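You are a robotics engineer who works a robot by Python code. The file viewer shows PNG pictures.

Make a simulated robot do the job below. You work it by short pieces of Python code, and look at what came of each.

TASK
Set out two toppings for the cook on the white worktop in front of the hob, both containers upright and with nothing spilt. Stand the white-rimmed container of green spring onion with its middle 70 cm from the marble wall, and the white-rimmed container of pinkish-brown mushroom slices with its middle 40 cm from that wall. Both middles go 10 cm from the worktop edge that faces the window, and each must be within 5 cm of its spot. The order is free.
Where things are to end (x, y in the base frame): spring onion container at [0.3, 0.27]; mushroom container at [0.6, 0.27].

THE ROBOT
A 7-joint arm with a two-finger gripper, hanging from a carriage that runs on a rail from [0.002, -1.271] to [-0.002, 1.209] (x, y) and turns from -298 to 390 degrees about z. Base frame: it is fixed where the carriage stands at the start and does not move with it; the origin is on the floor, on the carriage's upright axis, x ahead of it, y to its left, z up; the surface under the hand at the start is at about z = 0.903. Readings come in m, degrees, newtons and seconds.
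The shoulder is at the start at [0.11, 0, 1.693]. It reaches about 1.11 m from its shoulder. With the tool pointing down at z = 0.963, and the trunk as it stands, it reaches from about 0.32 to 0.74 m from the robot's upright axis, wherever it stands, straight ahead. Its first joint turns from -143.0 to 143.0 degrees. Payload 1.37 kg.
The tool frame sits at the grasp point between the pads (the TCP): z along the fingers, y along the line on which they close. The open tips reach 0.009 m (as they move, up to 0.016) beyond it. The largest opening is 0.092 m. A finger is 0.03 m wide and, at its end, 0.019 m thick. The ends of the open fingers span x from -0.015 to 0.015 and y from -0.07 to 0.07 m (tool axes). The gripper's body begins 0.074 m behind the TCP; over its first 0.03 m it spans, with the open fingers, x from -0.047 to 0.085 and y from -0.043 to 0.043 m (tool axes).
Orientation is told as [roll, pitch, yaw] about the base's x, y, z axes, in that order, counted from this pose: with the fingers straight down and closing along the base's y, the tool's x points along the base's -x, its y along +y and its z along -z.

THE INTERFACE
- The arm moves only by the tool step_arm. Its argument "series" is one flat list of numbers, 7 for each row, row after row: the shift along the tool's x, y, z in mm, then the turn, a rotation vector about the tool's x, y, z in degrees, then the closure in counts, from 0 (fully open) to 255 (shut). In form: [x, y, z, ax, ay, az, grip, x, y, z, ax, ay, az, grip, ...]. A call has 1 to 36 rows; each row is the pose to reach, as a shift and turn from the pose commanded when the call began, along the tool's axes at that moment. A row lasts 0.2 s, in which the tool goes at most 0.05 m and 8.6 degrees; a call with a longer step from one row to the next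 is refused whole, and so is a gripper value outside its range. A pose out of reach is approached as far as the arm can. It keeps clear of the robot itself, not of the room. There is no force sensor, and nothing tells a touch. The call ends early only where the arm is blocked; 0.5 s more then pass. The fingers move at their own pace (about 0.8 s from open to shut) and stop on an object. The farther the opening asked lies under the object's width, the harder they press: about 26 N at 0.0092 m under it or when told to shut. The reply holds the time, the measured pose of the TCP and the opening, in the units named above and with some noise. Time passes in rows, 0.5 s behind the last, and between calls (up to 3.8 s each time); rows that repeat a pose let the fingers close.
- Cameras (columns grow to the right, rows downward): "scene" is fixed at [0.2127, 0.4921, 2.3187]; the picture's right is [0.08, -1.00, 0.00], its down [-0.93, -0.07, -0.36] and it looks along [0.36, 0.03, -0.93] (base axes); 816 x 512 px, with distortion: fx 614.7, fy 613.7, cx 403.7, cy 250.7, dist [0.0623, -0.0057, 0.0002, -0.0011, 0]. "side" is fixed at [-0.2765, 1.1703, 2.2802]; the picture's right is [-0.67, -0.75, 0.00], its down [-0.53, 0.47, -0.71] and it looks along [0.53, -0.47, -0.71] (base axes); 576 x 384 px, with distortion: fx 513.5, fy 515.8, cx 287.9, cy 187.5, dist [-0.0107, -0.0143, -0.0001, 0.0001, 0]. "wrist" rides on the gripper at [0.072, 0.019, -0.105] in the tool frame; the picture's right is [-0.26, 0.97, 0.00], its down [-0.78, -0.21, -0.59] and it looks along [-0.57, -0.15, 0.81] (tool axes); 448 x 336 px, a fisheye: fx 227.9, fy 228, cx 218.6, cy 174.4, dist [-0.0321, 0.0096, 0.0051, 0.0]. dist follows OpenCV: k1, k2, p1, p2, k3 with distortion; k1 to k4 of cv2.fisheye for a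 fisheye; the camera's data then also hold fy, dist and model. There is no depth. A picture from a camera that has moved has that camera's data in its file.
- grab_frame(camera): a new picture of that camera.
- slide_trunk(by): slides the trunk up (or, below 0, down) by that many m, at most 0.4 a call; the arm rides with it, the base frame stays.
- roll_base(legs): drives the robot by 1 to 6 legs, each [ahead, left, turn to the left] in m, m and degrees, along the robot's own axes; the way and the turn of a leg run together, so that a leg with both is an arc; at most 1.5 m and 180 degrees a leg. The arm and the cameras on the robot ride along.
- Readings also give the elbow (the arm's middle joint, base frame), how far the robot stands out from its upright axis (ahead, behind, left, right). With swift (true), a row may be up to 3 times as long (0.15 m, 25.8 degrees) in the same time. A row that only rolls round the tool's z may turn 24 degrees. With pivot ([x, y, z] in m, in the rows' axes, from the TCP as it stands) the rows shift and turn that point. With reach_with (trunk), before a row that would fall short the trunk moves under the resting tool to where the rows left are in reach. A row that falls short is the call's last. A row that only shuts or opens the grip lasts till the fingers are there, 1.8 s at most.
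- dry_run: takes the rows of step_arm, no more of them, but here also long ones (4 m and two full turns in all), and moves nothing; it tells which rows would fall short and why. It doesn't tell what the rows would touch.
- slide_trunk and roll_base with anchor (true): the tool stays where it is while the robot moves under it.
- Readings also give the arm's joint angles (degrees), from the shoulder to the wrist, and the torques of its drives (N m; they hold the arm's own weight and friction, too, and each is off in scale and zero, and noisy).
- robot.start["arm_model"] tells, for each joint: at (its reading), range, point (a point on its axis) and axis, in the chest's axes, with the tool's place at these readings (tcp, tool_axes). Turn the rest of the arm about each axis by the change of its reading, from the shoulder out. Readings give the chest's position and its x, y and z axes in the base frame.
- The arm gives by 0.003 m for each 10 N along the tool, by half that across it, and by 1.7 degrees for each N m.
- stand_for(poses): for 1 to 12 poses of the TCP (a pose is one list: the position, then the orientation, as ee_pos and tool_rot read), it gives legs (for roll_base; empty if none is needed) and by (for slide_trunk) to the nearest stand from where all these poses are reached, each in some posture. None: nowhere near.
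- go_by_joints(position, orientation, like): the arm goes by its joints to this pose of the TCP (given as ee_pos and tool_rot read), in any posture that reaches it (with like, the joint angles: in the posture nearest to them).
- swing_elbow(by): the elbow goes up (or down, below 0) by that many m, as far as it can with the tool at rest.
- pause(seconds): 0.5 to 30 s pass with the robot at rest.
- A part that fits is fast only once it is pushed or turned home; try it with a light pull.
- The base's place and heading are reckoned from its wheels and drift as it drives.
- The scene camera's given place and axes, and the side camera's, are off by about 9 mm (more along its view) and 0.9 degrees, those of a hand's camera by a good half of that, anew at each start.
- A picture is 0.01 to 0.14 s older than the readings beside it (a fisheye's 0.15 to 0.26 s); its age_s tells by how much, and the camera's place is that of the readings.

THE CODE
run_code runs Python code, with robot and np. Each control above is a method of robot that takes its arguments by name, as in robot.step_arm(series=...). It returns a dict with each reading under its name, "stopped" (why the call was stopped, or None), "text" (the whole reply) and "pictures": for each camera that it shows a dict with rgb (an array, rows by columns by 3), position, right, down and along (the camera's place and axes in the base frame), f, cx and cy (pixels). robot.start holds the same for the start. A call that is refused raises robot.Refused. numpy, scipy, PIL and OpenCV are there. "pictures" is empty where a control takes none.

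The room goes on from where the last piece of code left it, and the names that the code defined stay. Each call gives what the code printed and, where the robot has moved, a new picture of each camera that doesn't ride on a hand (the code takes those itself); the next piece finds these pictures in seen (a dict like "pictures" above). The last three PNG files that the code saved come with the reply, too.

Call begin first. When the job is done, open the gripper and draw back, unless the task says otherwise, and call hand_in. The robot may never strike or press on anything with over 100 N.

Request:
begin()

```text
The code runs in /workdir/runs/start0.
time: 0.0
ee_pos: [0.2163, 0.6291, 1.0002]
tool_rot: [0.1, 0.1, -0.1]
grip_width: 0.0919
joint angles: [-66.9, 17.9, -9.1, 8.5, -10.7, -29.7, 81.9]
joint torques: [-0.97, 17.57, -2.6, 5.24, -0.14, 0.08, 0.06]
elbow: [0.1865, 0.4085, 1.3095]
trunk travel left (down, up): [-0.525, 0.056]
robot x, y, heading: [0.0011, 0.0, -0.3]
stands out: [0.312, 0.14, 0.701, 0.101]
chest position: [0.0004, -0.0006, 1.6074]
chest axes: [[1.0, 0.0, 0.0], [0.0, 1.0, 0.0], [0.0, 0.0, 1.0]]
at 0 s; pictures: scene, side
```

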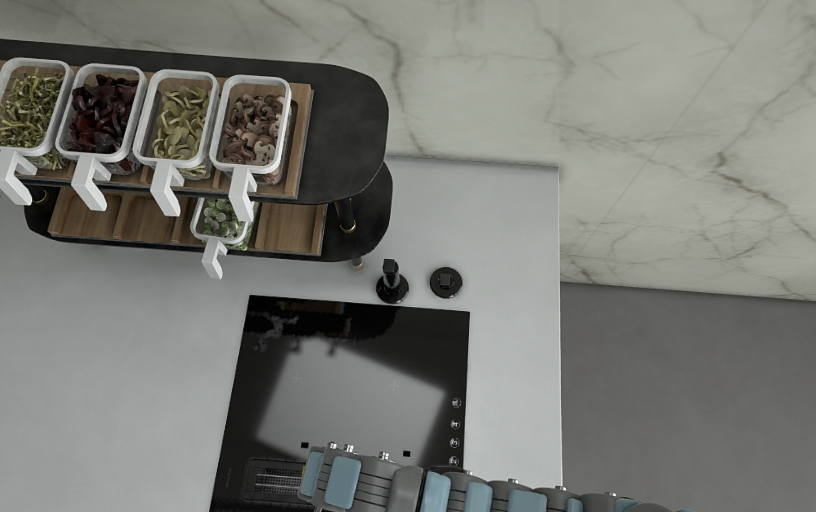

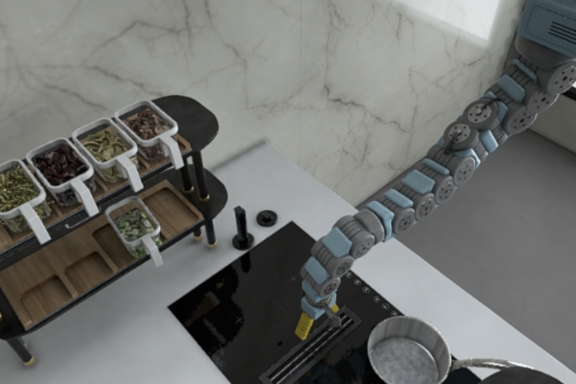

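```python
import json, cv2
from PIL import Image
print(robot.start.keys())
for k,v in robot.start.items():
    if k not in ('pictures','text'): print(k, v)
for c,p in robot.start['pictures'].items():
    print(c,{k:(v if k!='rgb' else v.shape) for k,v in p.items()})
def save(rgb,name,scale=1,crop=None):
    im=Image.fromarray(rgb)
    if crop: im=im.crop(crop)
    im=im.resize((int(im.width*scale),int(im.height*scale)),Image.LANCZOS)
    im.save(name)
save(robot.start['pictures']['scene']['rgb'],'a.png',3,(0,30,480,330))
save(robot.start['pictures']['side']['rgb'],'b.png',4,(0,80,300,384))
w=robot.grab_frame(camera='wrist')
print(w.keys())
p=w['pictures']['wrist']
print({k:(v if k!='rgb' else v.shape) for k,v in p.items()})
save(p['rgb'],'c.png',2)
```

```text
dict_keys(['stopped', 'text', 'time', 'ee_pos', 'tool_rot', 'grip_width', 'joint angles', 'joint torques', 'elbow', 'trunk travel left (down, up)', 'robot x, y, heading', 'stands out', 'chest position', 'chest axes', 'pictures', 'arm_model'])
stopped None
time 0.0
ee_pos [0.2163, 0.6291, 1.0002]
tool_rot [0.1, 0.1, -0.1]
grip_width 0.0919
joint angles [-66.9, 17.9, -9.1, 8.5, -10.7, -29.7, 81.9]
joint torques [-0.97, 17.57, -2.6, 5.24, -0.14, 0.08, 0.06]
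elbow [0.1865, 0.4085, 1.3095]
trunk travel left (down, up) [-0.525, 0.056]
robot x, y, heading [0.0011, 0.0, -0.3]
stands out [0.312, 0.14, 0.701, 0.101]
chest position [0.0004, -0.0006, 1.6074]
chest axes [[1.0, 0.0, 0.0], [0.0, 1.0, 0.0], [0.0, 0.0, 1.0]]
arm_model {'at': [-66.88, 17.92, -9.11, 8.52, -10.66, -29.74, 81.89], 'range': [[-141.0, 141.0], [-24.0, 37.0], [-36.0, 36.0], [-17.0, 37.0], [-164.0, 164.0], [-39.0, 39.0], [-172.0, 172.0]], 'point': [[0.11, 0.0, 0.085], [0.1339, 0.056, -0.1201], [0.1669, 0.1608, -0.2002], [0.1842, 0.4101, -0.2995], [0.1938, 0.4776, -0.3004], [0.2155, 0.6296, -0.395], [0.2155, 0.6296, -0.455]], 'axis': [[0.0, 0.0, -1.0], [2.7591, -1.1778, 0.0], [-0.4641, -1.0872, -1.6132], [3.8904, -0.5643, -0.739], [0.1411, 0.9899, -0.0131], [2.97, -0.4233, 0.0005], [0.0002, 0.0003, -1.0]], 'slides': [False, False, False, False, False, False, False], 'tcp': [0.2155, 0.6297, -0.608], 'tool_axes': [[-1.0, 0.0, -0.0002], [0.0, 1.0, 0.0003], [0.0002, 0.0003, -1.0]]}
scene {'position': array([0.2127, 0.4921, 2.3187]), 'right': array([ 0.0788, -0.9969,  0.    ]), 'down': array([-0.9298, -0.0735, -0.3607]), 'along': array([ 0.3596,  0.0284, -0.9327]), 'f': 614.7, 'cx': 403.7, 'cy': 250.7, 'fy': 613.7, 'dist': array([ 0.0623, -0.0057,  0.0002, -0.0011,  0.    ]), 'model': 'radial', 'age_s': 0.098, 'rgb': (512, 816, 3)}
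wrist {'position': array([0.1437, 0.6497, 1.1049]), 'right': array([0.2638, 0.9646, 0.0012]), 'down': array([ 0.7787, -0.2136,  0.59  ]), 'along': array([ 0.5693, -0.1548, -0.8074]), 'f': 227.9, 'cx': 218.6, 'cy': 174.4, 'fy': 228.0, 'dist': array([-0.0321,  0.0096,  0.0051,  0.    ]), 'model': 'fisheye', 'age_s': 0.212, 'rgb': (336, 448, 3)}
side {'position': array([-0.2765,  1.1703,  2.2802]), 'right': array([-0.6667, -0.7454,  0.    ]), 'down': array([-0.5275,  0.4718, -0.7065]), 'along': array([ 0.5266, -0.471 , -0.7077]), 'f': 513.5, 'cx': 287.9, 'cy': 187.5, 'fy': 515.8, 'dist': array([-0.0107, -0.0143, -0.0001,  0.0001,  0.    ]), 'model': 'radial', 'age_s': 0.049, 'rgb': (384, 576, 3)}
dict_keys(['stopped', 'text', 'taken', 'pictures'])
{'position': array([0.1437, 0.6497, 1.1049]), 'right': array([0.2638, 0.9646, 0.0012]), 'down': array([ 0.7787, -0.2136,  0.59  ]), 'along': array([ 0.5693, -0.1548, -0.8074]), 'f': 227.9, 'cx': 218.6, 'cy': 174.4, 'fy': 228.0, 'dist': array([-0.0321,  0.0096,  0.0051,  0.    ]), 'model': 'fisheye', 'age_s': 0.212, 'rgb': (336, 448, 3)}
at 0 s; pictures: a.png, b.png, c.png
```

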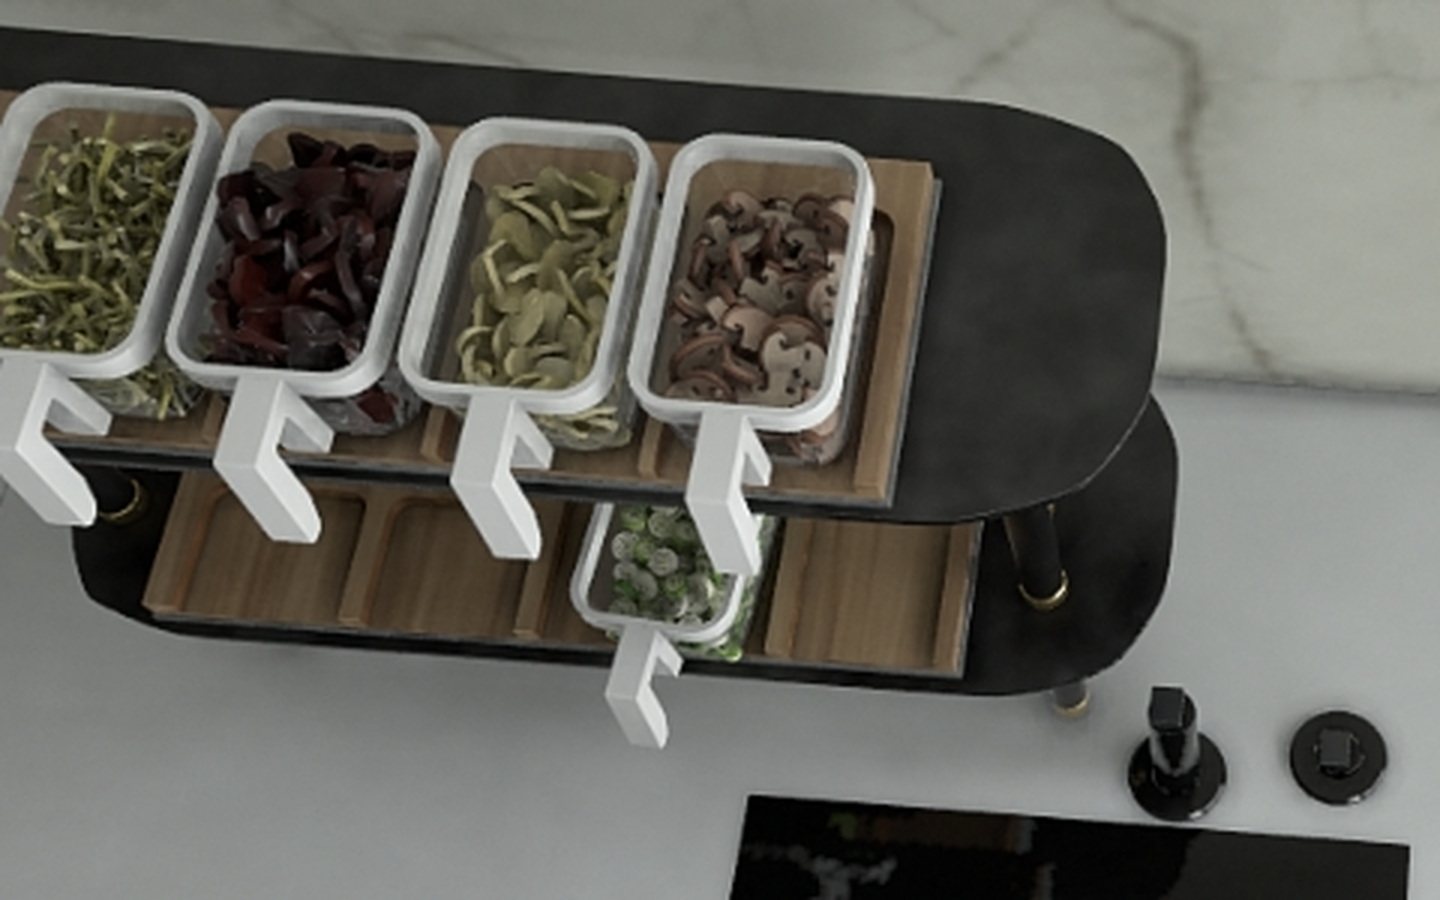

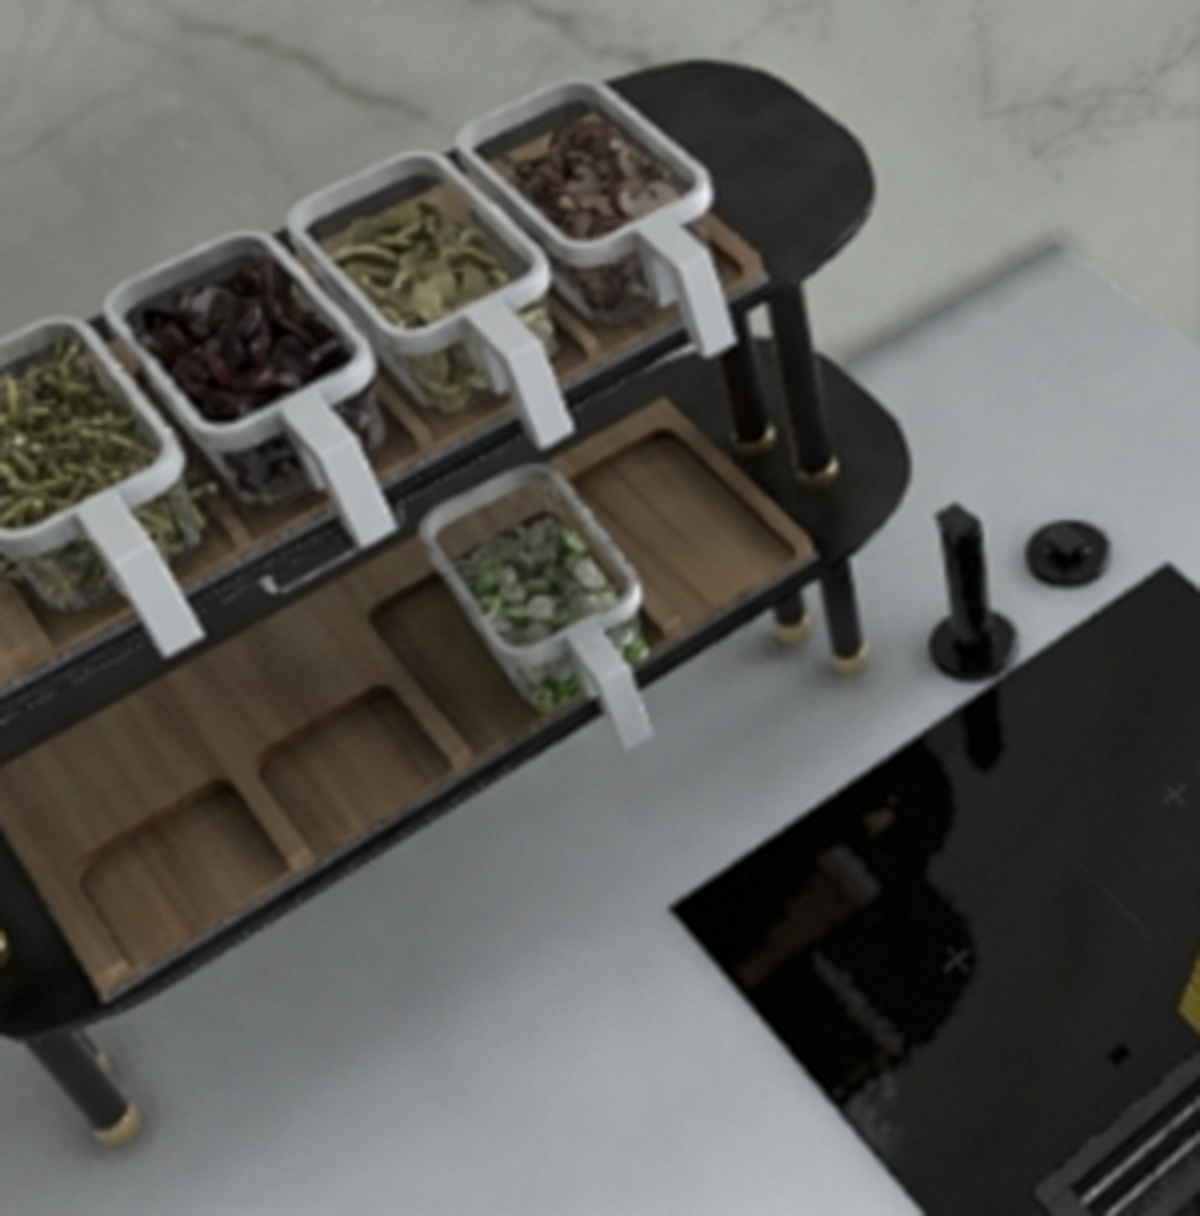

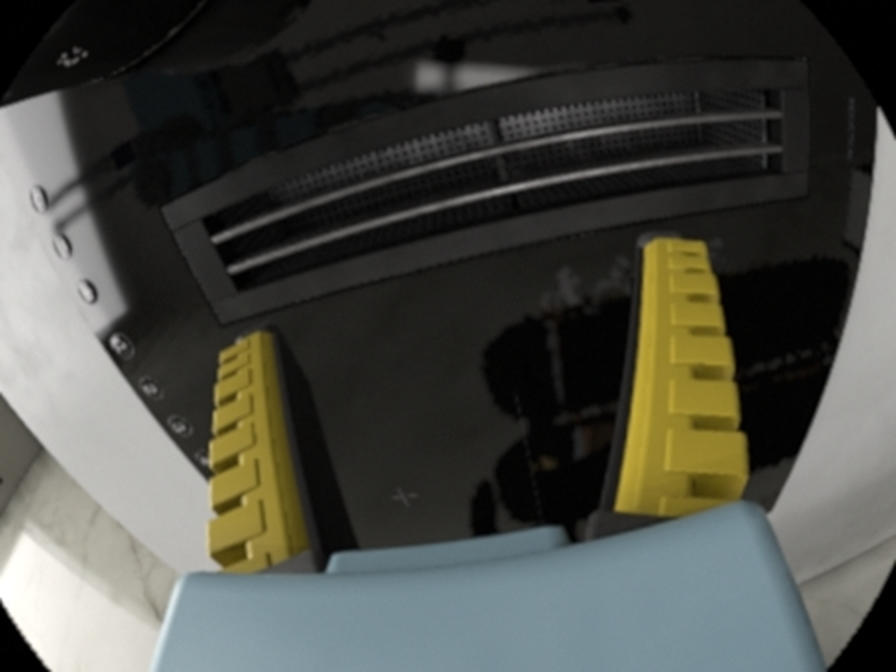

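```python
from scipy.spatial.transform import Rotation as Rot
def Kof(c): return np.array([[c['f'],0,c['cx']],[0,c.get('fy',c['f']),c['cy']],[0,0,1.]])
def Rof(c): return np.array([c['right'],c['down'],c['along']]).T
def ray(c,u,v):
    pt=np.array([[[u,v]]],float)
    if c['model']=='fisheye': n=cv2.fisheye.undistortPoints(pt,Kof(c),np.array(c['dist'],float))[0,0]
    else: n=cv2.undistortPoints(pt,Kof(c),np.array(c['dist'],float))[0,0]
    d=Rof(c)@np.array([n[0],n[1],1.]); return np.array(c['position']),d/np.linalg.norm(d)
def proj(c,P):
    P=np.atleast_2d(np.array(P,float)); q=(P-c['position'])@Rof(c)
    if c['model']=='fisheye':
        r=np.hypot(q[:,0],q[:,1]); th=np.arctan2(r,q[:,2]); k=c['dist']
        td=th*(1+k[0]*th**2+k[1]*th**4+k[2]*th**6+k[3]*th**8)
        return np.c_[c['f']*td*q[:,0]/r+c['cx'],c['fy']*td*q[:,1]/r+c['cy']]
    return cv2.projectPoints(q,np.zeros(3),np.zeros(3),Kof(c),np.array(c['dist'],float))[0][:,0]
def onz(c,u,v,z):
    o,d=ray(c,u,v); return o+d*(z-o[2])/d[2]
def tri(*obs):
    A=np.zeros((3,3));b=np.zeros(3);rs=[]
    for c,u,v in obs:
        o,d=ray(c,u,v);M=np.eye(3)-np.outer(d,d);A+=M;b+=M@o;rs.append((o,M))
    P=np.linalg.solve(A,b); return P,[round(float(np.linalg.norm(M@(P-o))),4) for o,M in rs]
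np.set_printoptions(precision=4,suppress=True)
S0=robot.start['pictures']['scene'];D0=robot.start['pictures']['side']
def s(u,v): return (S0,(u+.5)/3-.5,(v+.5)/3-.5+30)
def d(u,v): return (D0,(u+.5)/4-.5,(v+.5)/4-.5+80)
pts={'hob corner L':(s(750,796),d(670,908)),'hob corner R':(s(1409,846),d(1169,564)),
'mush tip L':(s(718,572),d(705,357)),'mush tip R':(s(750,574),d(735,342)),
'mush bend L':(s(686,498),d(679,267)),'mush bend R':(s(727,502),d(710,255)),
'mush root L':(s(702,410),d(640,230)),'mush root R':(s(742,414),d(672,219)),
'on tip L':(s(641,745),d(627,750)),'on tip R':(s(665,746),d(652,736)),
'on bend L':(s(605,693),d(605,677)),'on bend R':(s(636,696),d(630,665)),
'on root L':(s(625,625),d(570,636)),'on root R':(s(655,628),d(598,624)),
'tray up corner':(s(887,497),d(765,276)),'tray low corner':(s(961,674),d(812,548)),'tray low corner L':(s(143,606),d(104,995)),
'post top':(s(1168,705),d(958,520)),'disc':(s(1336,748),d(1066,543)),'foot':(s(1072,712),d(850,665))}
for k,v in pts.items(): print(k,*tri(*v))
for uv in [(559,167),(562,480),(390,155)]: print(onz(S0,*uv,0.90))
print(onz(D0,265,141,0.9),onz(D0,575,372,.9))
for uv in [(368,345),(450,352),(408,317),(408,380)]: print('pot',onz(D0,*uv,1.0))
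```

```text
hob corner L [0.6046 0.8832 0.9236] [0.0065, 0.0065]
hob corner R [0.6069 0.3668 0.9216] [0.0042, 0.0042]
mush tip L [0.5756 0.7733 1.4447] [0.0047, 0.0047]
mush tip R [0.5729 0.7547 1.4483] [0.0062, 0.0062]
mush bend L [0.5851 0.7736 1.5097] [0.0054, 0.0054]
mush bend R [0.5847 0.7538 1.5082] [0.0061, 0.0061]
mush root L [0.6314 0.773  1.5099] [0.0073, 0.0073]
mush root R [0.6304 0.753  1.5086] [0.0084, 0.0084]
on tip L [0.5654 0.8909 1.1698] [0.0043, 0.0043]
on tip R [0.5639 0.8736 1.1721] [0.0058, 0.0058]
on bend L [0.5714 0.8911 1.244 ] [0.0074, 0.0074]
on bend R [0.5719 0.8731 1.2407] [0.0075, 0.0075]
on root L [0.6187 0.8893 1.2404] [0.0071, 0.0071]
on root R [0.6178 0.8702 1.2388] [0.0082, 0.0082]
tray up corner [0.6316 0.6961 1.4287] [0.006, 0.006]
tray low corner [0.6347 0.6924 1.1628] [0.003, 0.003]
tray low corner L [0.6311 1.2275 1.1667] [0.0119, 0.0119]
post top [0.6504 0.5554 1.0816] [0.0055, 0.0055]
disc [0.6761 0.4279 0.938 ] [0.0057, 0.0057]
foot [0.6976 0.6421 0.9253] [0.0017, 0.0017]
[1.0245 0.151  0.9   ]
[0.2611 0.1558 0.9   ]
[1.0262 0.5925 0.9   ]
[1.0177 0.141  0.9   ] [-0.3326  0.1365  0.9   ]
pot [0.0854 0.5562 1.    ]
pot [-0.0751  0.4079  1.    ]
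pot [0.0674 0.4083 1.    ]
pot [-0.0488  0.5523  1.    ]
at 0 s; pictures: none, as the robot has not moved
```

```python
R0=np.diag([-1.,1,-1])
def rpy2R(r): return Rot.from_euler('xyz',r,degrees=True).as_matrix()@R0
def R2rpy(R): return Rot.from_matrix(R@R0.T).as_euler('xyz',degrees=True)
def Rtool(tilt,yaw=0,camtop=True):
    t=np.radians(tilt); z=np.array([np.cos(t),0,-np.sin(t)]); x=np.array([np.sin(t),0,np.cos(t)])
    if not camtop: x=-x
    return Rot.from_euler('z',yaw,degrees=True).as_matrix()@np.c_[x,np.cross(z,x),z]
AM=robot.start['arm_model']
def fk(q):
    T=np.eye(4);pts=[]
    for i in range(7):
        a=np.array(AM['axis'][i]);p=np.array(AM['point'][i])
        pts.append(T[:3,:3]@p+T[:3,3])
        Ri=Rot.from_rotvec(a*np.radians(q[i]-AM['at'][i])).as_matrix()
        Ti=np.eye(4);Ti[:3,:3]=Ri;Ti[:3,3]=p-Ri@p;T=T@Ti
    return T[:3,:3]@np.array(AM['tcp'])+T[:3,3],T[:3,:3]@np.array(AM['tool_axes']).T,np.array(pts)
from scipy.optimize import least_squares
RNG=np.array(AM['range'])
def ik(P,R,chest,head,q0,w=0.02):
    H=Rot.from_euler('z',head,degrees=True).as_matrix();Pl=H.T@(np.array(P)-chest);Rl=H.T@R
    mid=RNG.mean(1);half=(RNG[:,1]-RNG[:,0])/2
    def f(q):
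        p,r,_=fk(q);return np.r_[(p-Pl)*10,Rot.from_matrix(r@Rl.T).as_rotvec()*3,w*((q-mid)/half)**2]
    o=least_squares(f,np.clip(q0,RNG[:,0]+.1,RNG[:,1]-.1),bounds=(RNG[:,0],RNG[:,1]))
    return o.x,np.linalg.norm(o.fun[:6]),(H@fk(o.x)[2].T).T+chest
for camtop in (True,False):
  for tilt in (25,45):
    R=Rtool(tilt,0,camtop)
    poses=[list(p)+list(R2rpy(R)) for p in [(0.6,0.76,1.48),(0.4,0.76,1.52),(0.59,0.88,1.2),(0.38,0.88,1.23)]]
    print(camtop,tilt,R2rpy(R),robot.stand_for(poses=poses)['text'])
    for p in poses:
        q,e,pts=ik(p[:3],R,np.array([0,0,1.607]),0,np.array([-60,18,-9,9,40,-20,-90 if camtop else 80.]))
        print(np.round(q),round(e,3),pts[3],pts[5])
```

```text
True 25 [  0.  65. 180.] legs: [[-0.0005, 0.3017, 0.0]]
by: -0.1
[ -65.   29.   -6.    5.  -61.  -25. -112.] 1.03 [0.2439 0.44   1.5285] [0.3742 0.6418 1.5526]
[ -79.   31.   -6.    4.  -66.  -31. -107.] 0.655 [0.1246 0.4554 1.5572] [0.1998 0.6814 1.596 ]
[-68.  23.  -6.   5. -65. -20. -95.] 2.16 [0.2234 0.4368 1.3938] [0.3477 0.6367 1.3402]
[-81.  23.  -6.   5. -66. -25. -88.] 1.692 [0.1135 0.4539 1.4063] [0.1854 0.679  1.3569]
True 45 [  0.  45. 180.] legs: [[-0.0007, 0.3767, 0.0]]
by: 0.0
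[ -62.   31.   -5.    7.  -40.  -28. -122.] 1.197 [0.2721 0.4268 1.5571] [0.4003 0.6272 1.5979]
[ -76.   32.   -5.    6.  -46.  -34. -113.] 0.785 [0.1575 0.4466 1.5892] [0.2343 0.668  1.6471]
[ -66.   24.   -4.    7.  -41.  -22. -109.] 2.142 [0.2526 0.4336 1.4149] [0.3744 0.6379 1.3732]
[-79.  24.  -5.   6. -45. -26. -98.] 1.623 [0.1451 0.4575 1.4309] [0.2174 0.6853 1.3966]
False 25 [  0. -65.   0.] legs: [[-0.0005, 0.3017, 0.0]]
by: -0.1
[-65.  29.  -6.   5. -61. -25.  68.] 1.029 [0.2439 0.44   1.5285] [0.3743 0.6417 1.5527]
[-79.  31.  -6.   4. -66. -31.  73.] 0.654 [0.1246 0.4554 1.5572] [0.1999 0.6814 1.5961]
[-68.  23.  -6.   5. -65. -20.  85.] 2.159 [0.2234 0.4368 1.3937] [0.3477 0.6367 1.3402]
[-81.  23.  -6.   5. -66. -25.  92.] 1.691 [0.1136 0.4539 1.4063] [0.1854 0.679  1.3569]
False 45 [  0. -45.   0.] legs: [[-0.0007, 0.3767, 0.0]]
by: 0.0
[-62.  31.  -5.   7. -40. -28.  58.] 1.196 [0.2721 0.4268 1.5571] [0.4003 0.6272 1.5979]
[-76.  32.  -5.   6. -46. -34.  67.] 0.784 [0.1575 0.4466 1.5892] [0.2344 0.668  1.6472]
[-66.  24.  -4.   7. -41. -22.  71.] 2.141 [0.2527 0.4336 1.4149] [0.3744 0.6378 1.3732]
[-79.  24.  -5.   6. -45. -26.  82.] 1.622 [0.1452 0.4575 1.4309] [0.2175 0.6853 1.3966]
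at 0 s; pictures: scene, side
```

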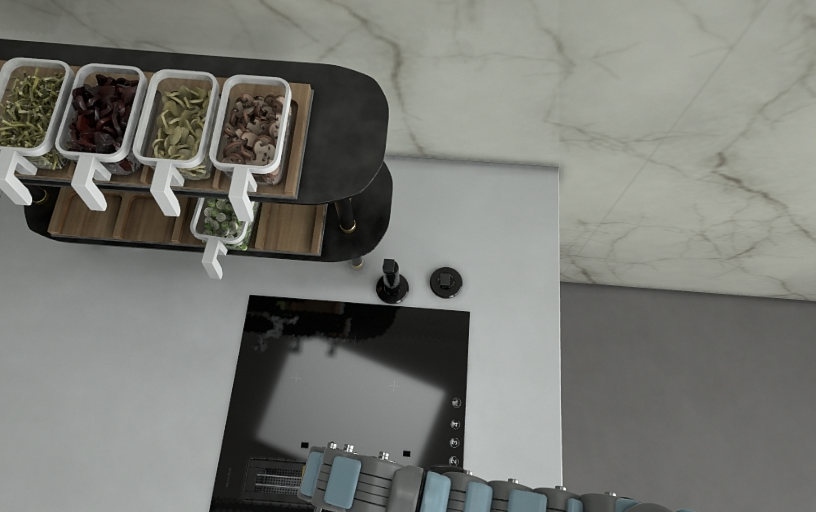

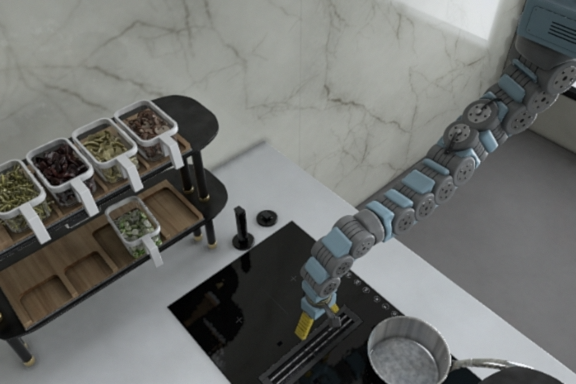

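```python
def chk(P,R,by,cz,head=0,q0=None):
    q,e,pts=ik(P,R,np.array([0,by,cz]),head,np.array([-60,18,-9,9,-40,-20,-90.]) if q0 is None else q0)
    print(P,'base',by,cz,np.round(q),round(e,3),'elb',np.round(pts[3],2),'wr',np.round(pts[5],2))
R=Rtool(30)
for by in (0.2,0.3,0.4):
    for p in [(0.6,0.76,1.48),(0.38,0.76,1.52)]: chk(p,R,by,1.64)
print()
for by in (0.3,0.4):
  for cz in (1.6,1.5):
    for p in [(0.59,0.88,1.2),(0.38,0.88,1.23)]: chk(p,R,by,cz)
print()
for by in (-0.1,-0.25):
  for cz in (1.5,1.35):
    for p in [(0.5,0.27,0.96),(0.2,0.27,0.96)]: chk(p,R,by,cz)
```

```text
(0.6, 0.76, 1.48) base 0.2 1.64 [ -47.   24.  -17.   16.  -70.  -33. -140.] 0.0 elb [0.27 0.61 1.46] wr [0.42 0.76 1.59]
(0.38, 0.76, 1.52) base 0.2 1.64 [ -69.   23.  -19.   20.  -95.  -37. -149.] 0.0 elb [0.09 0.64 1.45] wr [0.2  0.76 1.63]
(0.6, 0.76, 1.48) base 0.3 1.64 [ -43.   21.  -22.   23.  -81.  -33. -164.] 0.0 elb [0.25 0.7  1.42] wr [0.42 0.76 1.59]
(0.38, 0.76, 1.52) base 0.3 1.64 [ -70.   22.  -23.   26. -110.  -35. -170.] 0.0 elb [0.05 0.72 1.44] wr [0.2  0.76 1.63]
(0.6, 0.76, 1.48) base 0.4 1.64 [ -29.   19.  -36.   25.  -99.  -29. -172.] 0.192 elb [0.22 0.76 1.45] wr [0.42 0.78 1.59]
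(0.38, 0.76, 1.52) base 0.4 1.64 [ -64.   21.  -36.   29. -131.  -30. -172.] 0.243 elb [-0.    0.77  1.47] wr [0.19 0.78 1.62]

(0.59, 0.88, 1.2) base 0.3 1.6 [ -51.   18.  -14.   11.  -72.  -26. -109.] 0.0 elb [0.26 0.69 1.31] wr [0.41 0.88 1.31]
(0.38, 0.88, 1.23) base 0.3 1.6 [ -69.   14.  -18.   18.  -89.  -32. -120.] 0.0 elb [0.08 0.68 1.27] wr [0.2  0.88 1.34]
(0.59, 0.88, 1.2) base 0.3 1.5 [ -50.   20.  -16.   14.  -72.  -29. -125.] 0.0 elb [0.26 0.7  1.25] wr [0.41 0.88 1.31]
(0.38, 0.88, 1.23) base 0.3 1.5 [ -69.   17.  -19.   20.  -92.  -34. -133.] 0.0 elb [0.08 0.71 1.22] wr [0.2  0.88 1.34]
(0.59, 0.88, 1.2) base 0.4 1.6 [ -46.   13.  -18.   21.  -76.  -26. -139.] 0.0 elb [0.21 0.75 1.24] wr [0.41 0.88 1.31]
(0.38, 0.88, 1.23) base 0.4 1.6 [-122.    6.   36.   20.    3.  -39.  -94.] 0.479 elb [0.21 0.69 1.29] wr [0.21 0.93 1.31]
(0.59, 0.88, 1.2) base 0.4 1.5 [ -46.   16.  -20.   23.  -78.  -29. -151.] 0.0 elb [0.22 0.77 1.19] wr [0.41 0.88 1.31]
(0.38, 0.88, 1.23) base 0.4 1.5 [ -71.   15.  -23.   26. -103.  -32. -153.] 0.0 elb [0.03 0.77 1.2 ] wr [0.2  0.88 1.34]

(0.5, 0.27, 0.96) base -0.1 1.5 [ -52.    4.  -17.   25.  -77.  -22. -135.] 0.0 elb [0.11 0.15 1.05] wr [0.32 0.27 1.07]
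(0.2, 0.27, 0.96) base -0.1 1.5 [ -89.    2.  -23.   24. -107.  -30. -103.] 0.0 elb [-0.09  0.05  1.07] wr [0.02 0.27 1.07]
(0.5, 0.27, 0.96) base -0.1 1.35 [ -56.    9.  -20.   31.  -81.  -27. -166.] 0.0 elb [0.11 0.22 0.95] wr [0.32 0.27 1.07]
(0.2, 0.27, 0.96) base -0.1 1.35 [ -97.    7.  -25.   30. -119.  -31. -133.] 0.0 elb [-0.13  0.1   0.97] wr [0.02 0.27 1.07]
(0.5, 0.27, 0.96) base -0.25 1.5 [ -58.   11.  -13.   15.  -80.  -25. -103.] 0.0 elb [0.17 0.08 1.1 ] wr [0.32 0.27 1.07]
(0.2, 0.27, 0.96) base -0.25 1.5 [-83.   9. -19.  16. -93. -33. -89.] 0.0 elb [-0.03  0.03  1.1 ] wr [0.02 0.27 1.07]
(0.5, 0.27, 0.96) base -0.25 1.35 [ -56.   13.  -18.   21.  -84.  -28. -132.] 0.0 elb [0.15 0.11 1.  ] wr [0.32 0.27 1.07]
(0.2, 0.27, 0.96) base -0.25 1.35 [ -87.   11.  -21.   21. -104.  -35. -116.] 0.0 elb [-0.06  0.05  0.99] wr [0.02 0.27 1.07]
at 0 s; pictures: none, as the robot has not moved
```

```python
state={'r':robot.start,'grip':0}
def upd(r):
    if 'ee_pos' in r: state['r']=r
    return r
def cur():
    r=state['r']; return np.array(r['ee_pos']),rpy2R(r['tool_rot'])
def show(r=None):
    r=r or state['r']
    print('t',r['time'],'pos',r['ee_pos'],'rot',r['tool_rot'],'w',r['grip_width'],'q',r['joint angles'],'elb',r['elbow'],'base',r['robot x, y, heading'],'chest',r['chest position'][2],'stop',r['stopped'])
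def rows_to(P,R=None,grip=None,step=0.03,astep=6,smooth=True):
    p0,Rc=cur(); R=Rc if R is None else R
    dp=Rc.T@(np.array(P,float)-p0); rv=Rot.from_matrix(Rc.T@R).as_rotvec(degrees=True)
    k=1.5 if smooth else 1
    n=max(1,int(np.ceil(k*max(np.linalg.norm(dp)/step,np.linalg.norm(rv)/astep))))
    if n>36: raise ValueError('too long %d'%n)
    g=state['grip'] if grip is None else grip
    rows=[]
    for i in range(1,n+1):
        t=i/n; t=3*t*t-2*t**3 if smooth else t
        rows+=list(dp*1000*t)+list(rv*t)+[g]
    return [float(x) for x in rows]
def move(P,R=None,grip=None,step=0.03,astep=6,smooth=True,dry=True,**kw):
    rows=rows_to(P,R,grip,step,astep,smooth)
    if grip is not None: state['grip']=grip
    r=upd(robot.step_arm(series=rows,**kw)); show(r); return r
def dry(P,R=None,**kw):
    print(robot.dry_run(series=rows_to(P,R,**kw))['text'])
def wrist(name=None,scale=2.5):
    p=robot.grab_frame(camera='wrist')['pictures']['wrist']
    p['tcp'],p['R']=cur()
    if name: save(p['rgb'],name,scale)
    return p
r=move((0.25,0.62,1.2),R0)
print(r['text'])
rows=[]
for i in range(1,13): rows+=[0,0,0,0,0,-15*i,0]
r=upd(robot.step_arm(series=rows));show()
dry((0.33,0.66,1.33),Rtool(45))
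```

```text
t 2.9 pos [0.2491, 0.6236, 1.2011] rot [0.2, 0.0, -0.1] w 0.0914 q [-40.3, 19.3, -28.8, 12.3, -30.3, -39.0, 78.7] elb [0.2025, 0.4033, 1.4235] base [0.0011, 0.0, -0.3] chest 1.6095 stop None
time: 2.9
ee_pos: [0.2491, 0.6236, 1.2011]
tool_rot: [0.2, 0.0, -0.1]
grip_width: 0.0914
joint angles: [-40.3, 19.3, -28.8, 12.3, -30.3, -39.0, 78.7]
joint torques: [-0.72, 15.25, -5.28, 3.64, -0.05, 0.09, 0.07]
elbow: [0.2025, 0.4033, 1.4235]
joints allow a turn about the tool's z of: [90.0, -260.0]
trunk travel left (down, up): [-0.525, 0.056]
robot x, y, heading: [0.0011, 0.0, -0.3]
stands out: [0.312, 0.14, 0.693, 0.109]
chest position: [0.0009, -0.0004, 1.6095]
chest axes: [[1.0, -0.0001, 0.0001], [0.0001, 1.0, 0.0001], [-0.0001, -0.0001, 1.0]]
t 5.8 pos [0.25, 0.6217, 1.2018] rot [0.0, 0.1, -179.7] w 0.0914 q [-25.7, 30.0, -34.5, -0.5, 0.0, -29.4, -85.5] elb [0.266, 0.4015, 1.5123] base [0.0011, 0.0, -0.3] chest 1.6095 stop None
every row is in reach
at 6 s; pictures: scene, side
```

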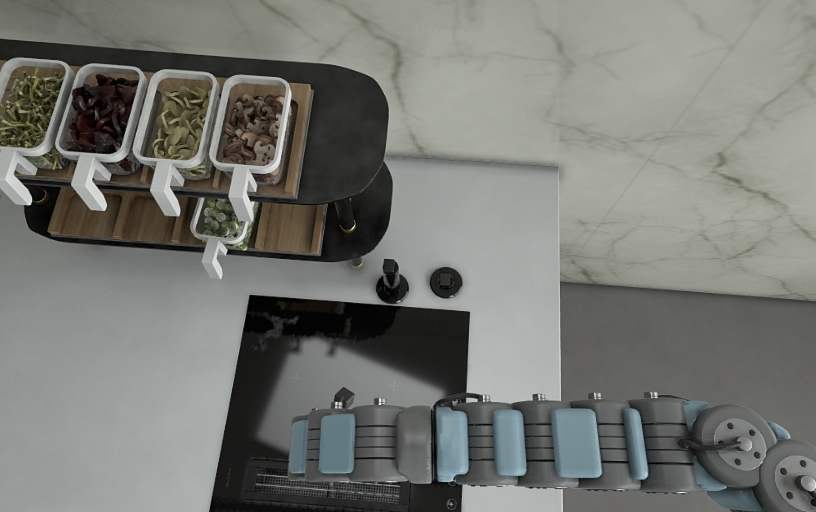

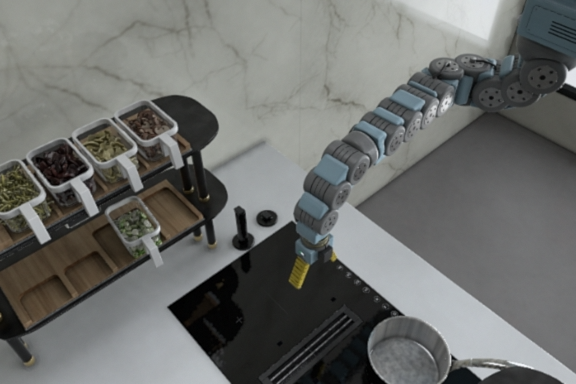

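```python
move((0.36,0.62,1.33),Rtool(25))
W=[wrist('a.png')]
r=upd(robot.roll_base(legs=[[0,0.2,0]]));show();print(r['text'])
robot.pause(seconds=0.5)
W.append(wrist('b.png'))
```

```text
t 11.8 pos [0.3585, 0.619, 1.3279] rot [-0.1, 64.8, 179.6] w 0.0914 q [-61.3, 17.3, -25.0, 12.9, -97.7, -33.7, -108.9] elb [0.0815, 0.4054, 1.3777] base [0.0011, 0.0, -0.3] chest 1.6079 stop None
t 13.5 pos [0.3571, 0.8178, 1.3288] rot [-0.1, 64.8, 179.7] w 0.0914 q [-61.3, 17.3, -25.0, 12.9, -97.7, -33.7, -108.8] elb [0.0803, 0.6026, 1.3741] base [0.0015, 0.2006, 0.3] chest 1.6081 stop None
time: 13.5
ee_pos: [0.3571, 0.8178, 1.3288]
tool_rot: [-0.1, 64.8, 179.7]
grip_width: 0.0914
joint angles: [-61.3, 17.3, -25.0, 12.9, -97.7, -33.7, -108.8]
joint torques: [-1.01, 16.22, -4.48, 4.53, -2.84, 0.36, 0.02]
elbow: [0.0803, 0.6026, 1.3741]
trunk travel left (down, up): [-0.525, 0.056]
robot x, y, heading: [0.0015, 0.2006, 0.3]
stands out: [0.376, 0.14, 0.69, 0.105]
chest position: [0.0001, 0.1986, 1.6081]
chest axes: [[1.0, 0.0018, 0.0], [-0.0018, 1.0, 0.0], [0.0, 0.0, 1.0]]
at 14 s; pictures: scene, side, a.png, b.png
```

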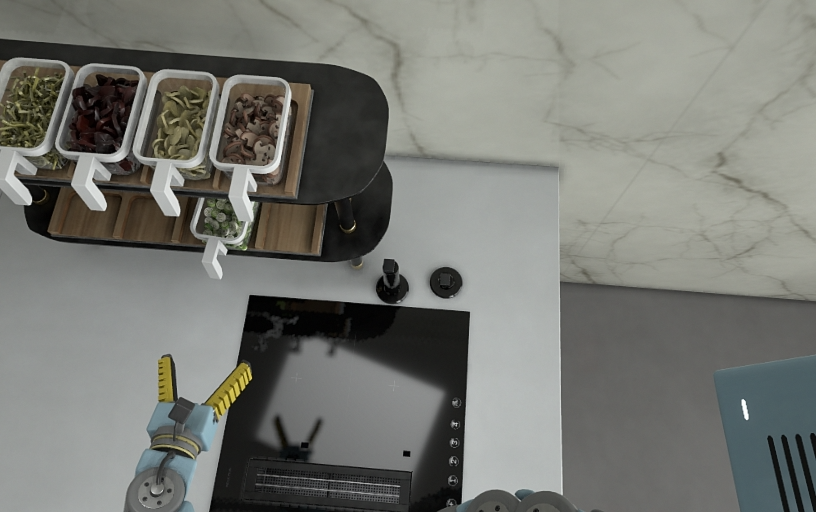

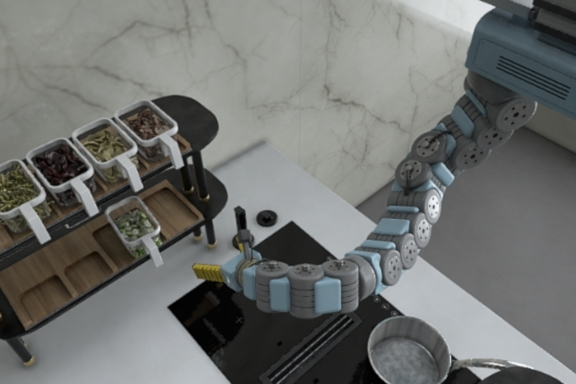

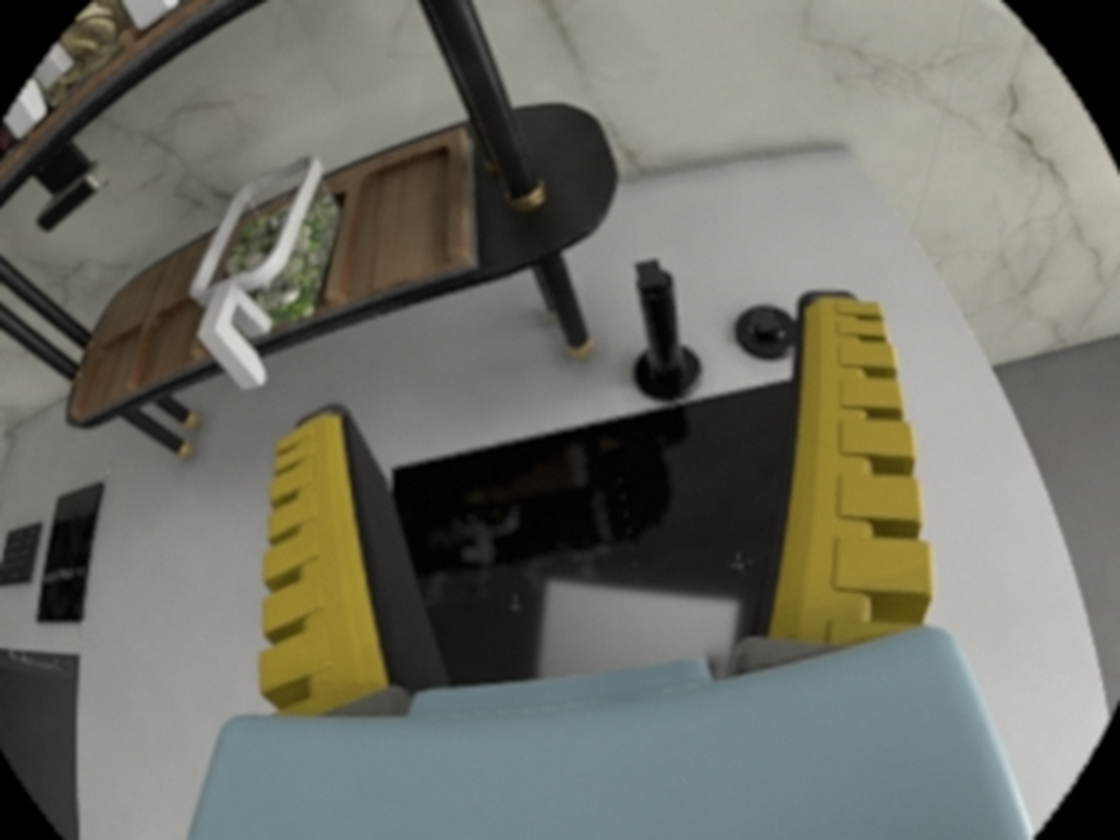

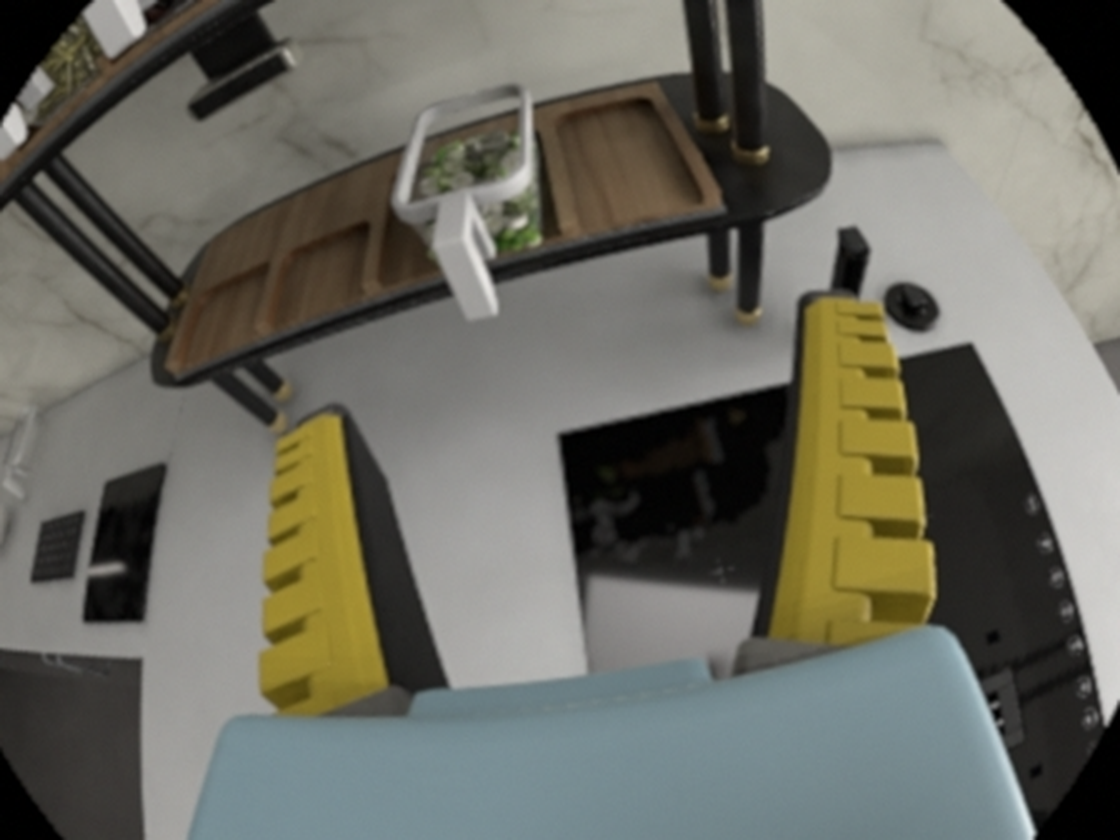

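```python
def grip(g,n=1):
    state['grip']=g
    r=upd(robot.step_arm(series=[0,0,0,0,0,0,g]*n)); show(r); return r
def fixed():
    return {c:robot.grab_frame(camera=c)['pictures'][c] for c in ('scene','side')}
ims=[];G={}
for g in (110,200,255):
    grip(g); f=fixed(); w=wrist(); G[g]=(f,w,cur())
    a=Image.fromarray(f['scene']['rgb']).crop((130,335,270,475)).resize((560,560),Image.LANCZOS)
    b=Image.fromarray(w['rgb']).resize((560,420),Image.LANCZOS)
    c=Image.fromarray(f['side']['rgb']).crop((170,225,310,325)).resize((560,400),Image.LANCZOS)
    ims.append(np.vstack([a,b,c]))
    print(g,proj(f['scene'],cur()[0]),proj(f['side'],cur()[0]),proj(w,cur()[0]))
Image.fromarray(np.hstack(ims)).save('a.png')
```

```text
t 14.7 pos [0.3576, 0.8202, 1.3282] rot [-0.1, 64.8, 179.7] w 0.0533 q [-61.3, 17.3, -25.0, 12.9, -97.7, -33.7, -108.9] elb [0.0831, 0.6041, 1.3746] base [-0.0012, 0.2019, 0.2] chest 1.6074 stop None
110 [[204.773  375.5008]] [[217.085  263.5271]] [[218.5404 169.2232]]
t 15.4 pos [0.3576, 0.8202, 1.3281] rot [-0.1, 64.8, 179.7] w 0.0206 q [-61.3, 17.3, -25.0, 12.9, -97.7, -33.7, -108.9] elb [0.0831, 0.6041, 1.3746] base [-0.0012, 0.2019, 0.2] chest 1.6074 stop None
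200 [[204.792  375.5116]] [[217.0893 263.5535]] [[218.537  169.2198]]
t 16.1 pos [0.3575, 0.8202, 1.328] rot [-0.1, 64.8, 179.7] w 0.0 q [-61.3, 17.3, -25.0, 12.9, -97.7, -33.7, -108.8] elb [0.0831, 0.6041, 1.3746] base [-0.0012, 0.2019, 0.2] chest 1.6074 stop None
255 [[204.7981 375.5858]] [[217.1196 263.6066]] [[218.5416 169.3718]]
at 16 s; pictures: scene, side, a.png
```

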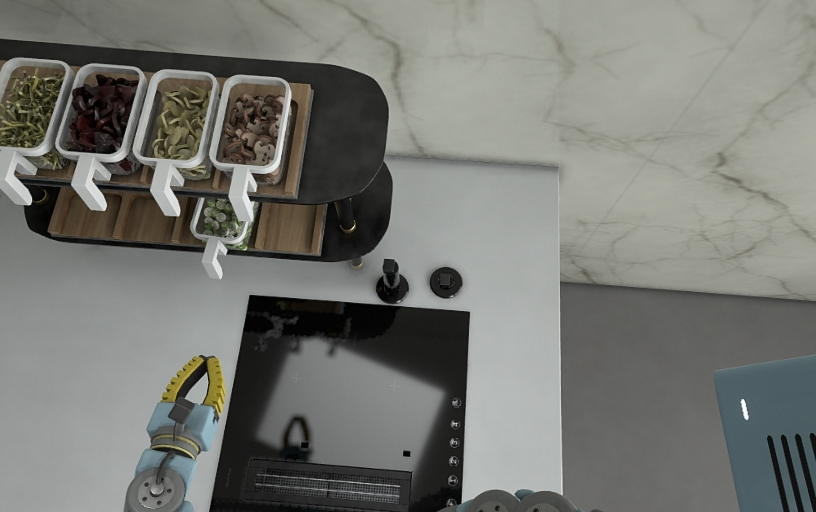

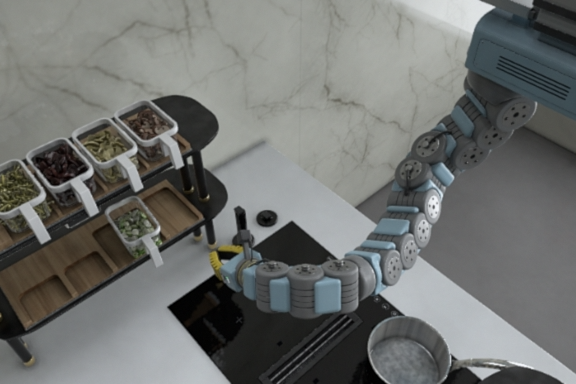

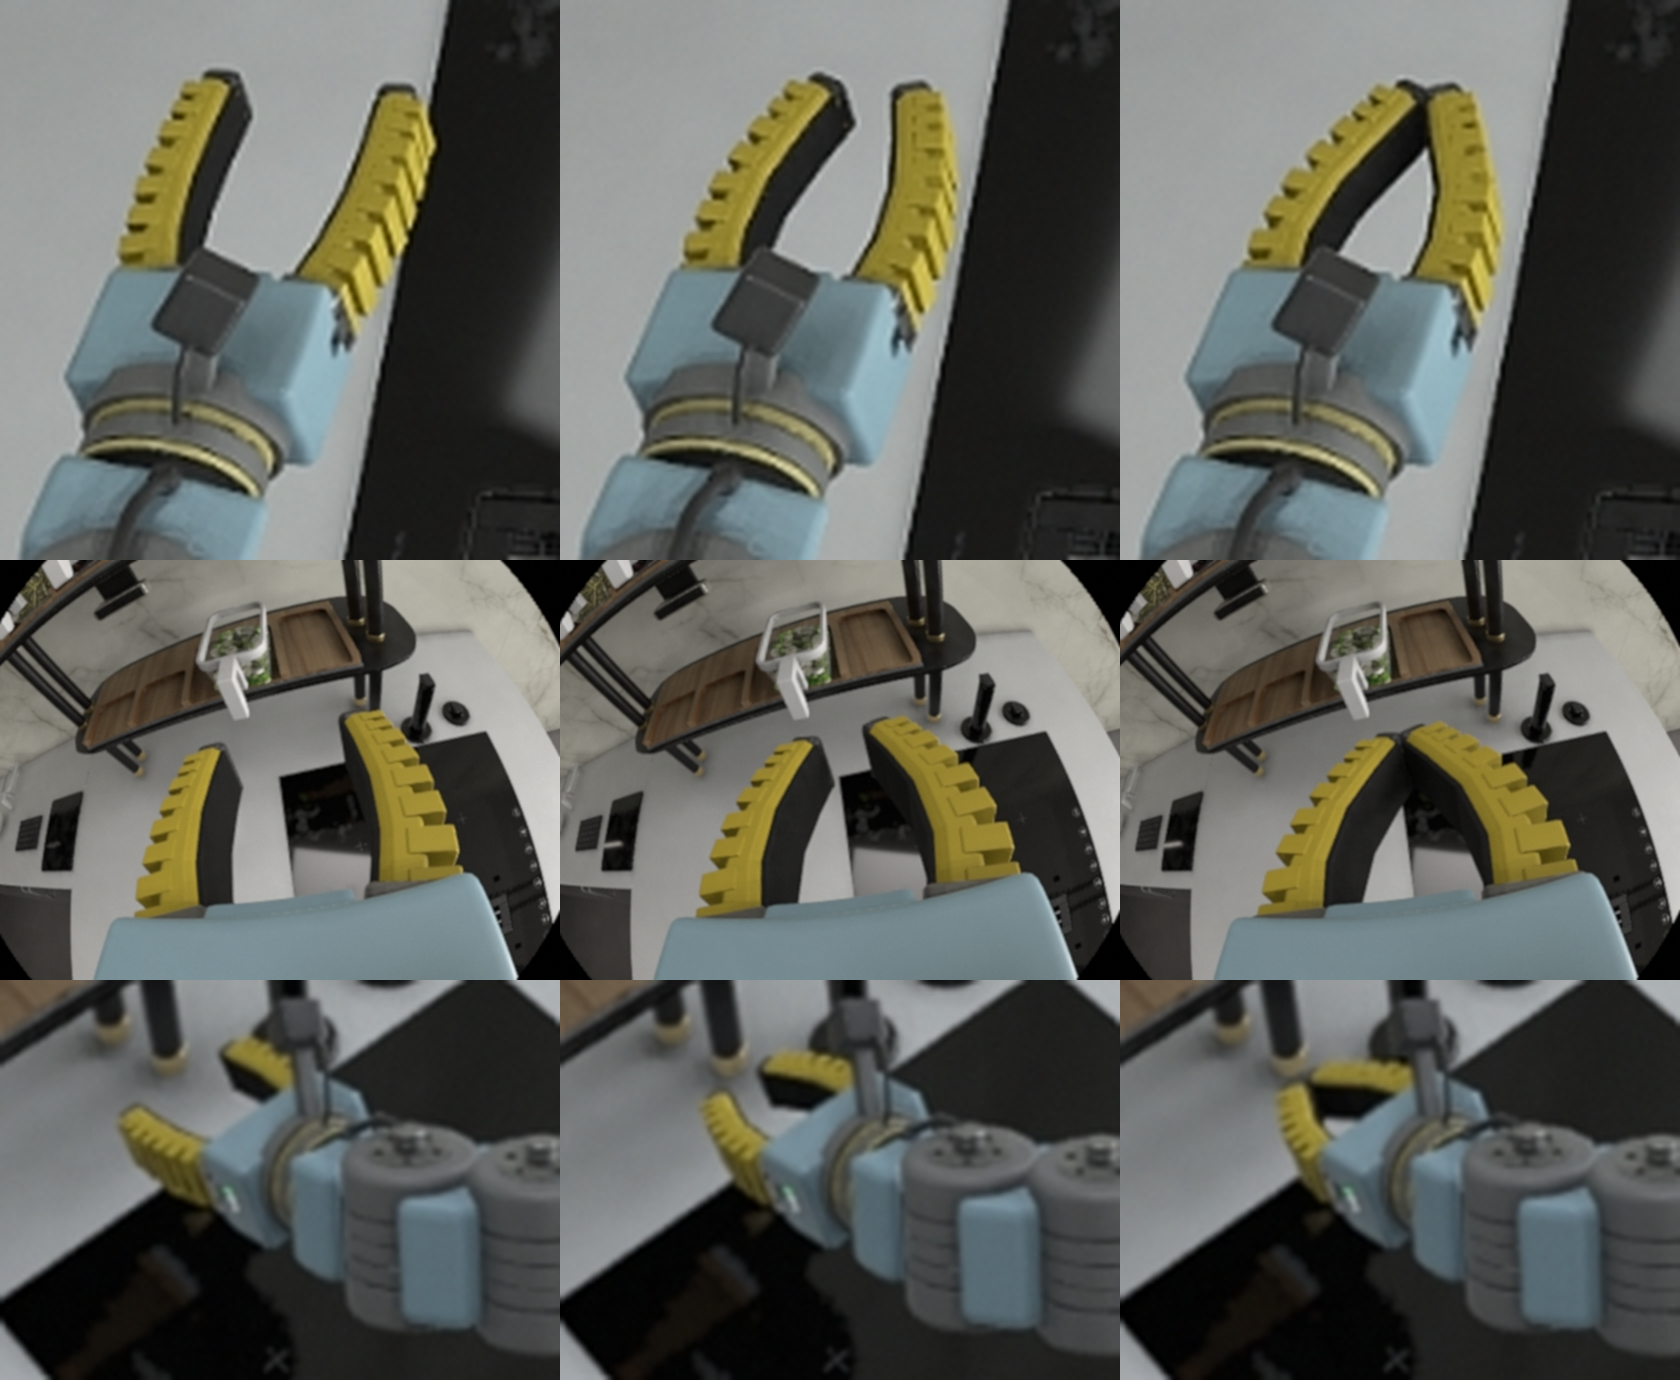

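```python
grip(0)
move((0.42,0.76,1.53),Rtool(15));W.append(wrist('a.png'))
move((0.49,0.68,1.50),Rtool(5,40));W.append(wrist('b.png'))
```

```text
t 17.1 pos [0.3575, 0.8202, 1.3279] rot [-0.1, 64.8, 179.7] w 0.0922 q [-61.3, 17.3, -25.0, 12.9, -97.7, -33.7, -108.8] elb [0.0831, 0.6041, 1.3746] base [-0.0012, 0.2019, 0.2] chest 1.6074 stop None
t 19.6 pos [0.4203, 0.7594, 1.5298] rot [0.5, 75.0, -179.6] w 0.0922 q [-58.2, 18.8, -29.1, 18.2, -113.7, -31.1, -136.3] elb [0.0956, 0.6082, 1.4518] base [-0.0012, 0.2019, 0.2] chest 1.6074 stop None
t 25.3 pos [0.4901, 0.683, 1.4989] rot [-0.1, 85.3, -140.3] w 0.0922 q [-62.3, 7.7, 2.6, 36.6, -19.9, -29.0, -172.0] elb [0.2541, 0.4444, 1.3064] base [-0.0012, 0.2019, 0.2] chest 1.6085 stop None
at 25 s; pictures: scene, side, a.png, b.png
```

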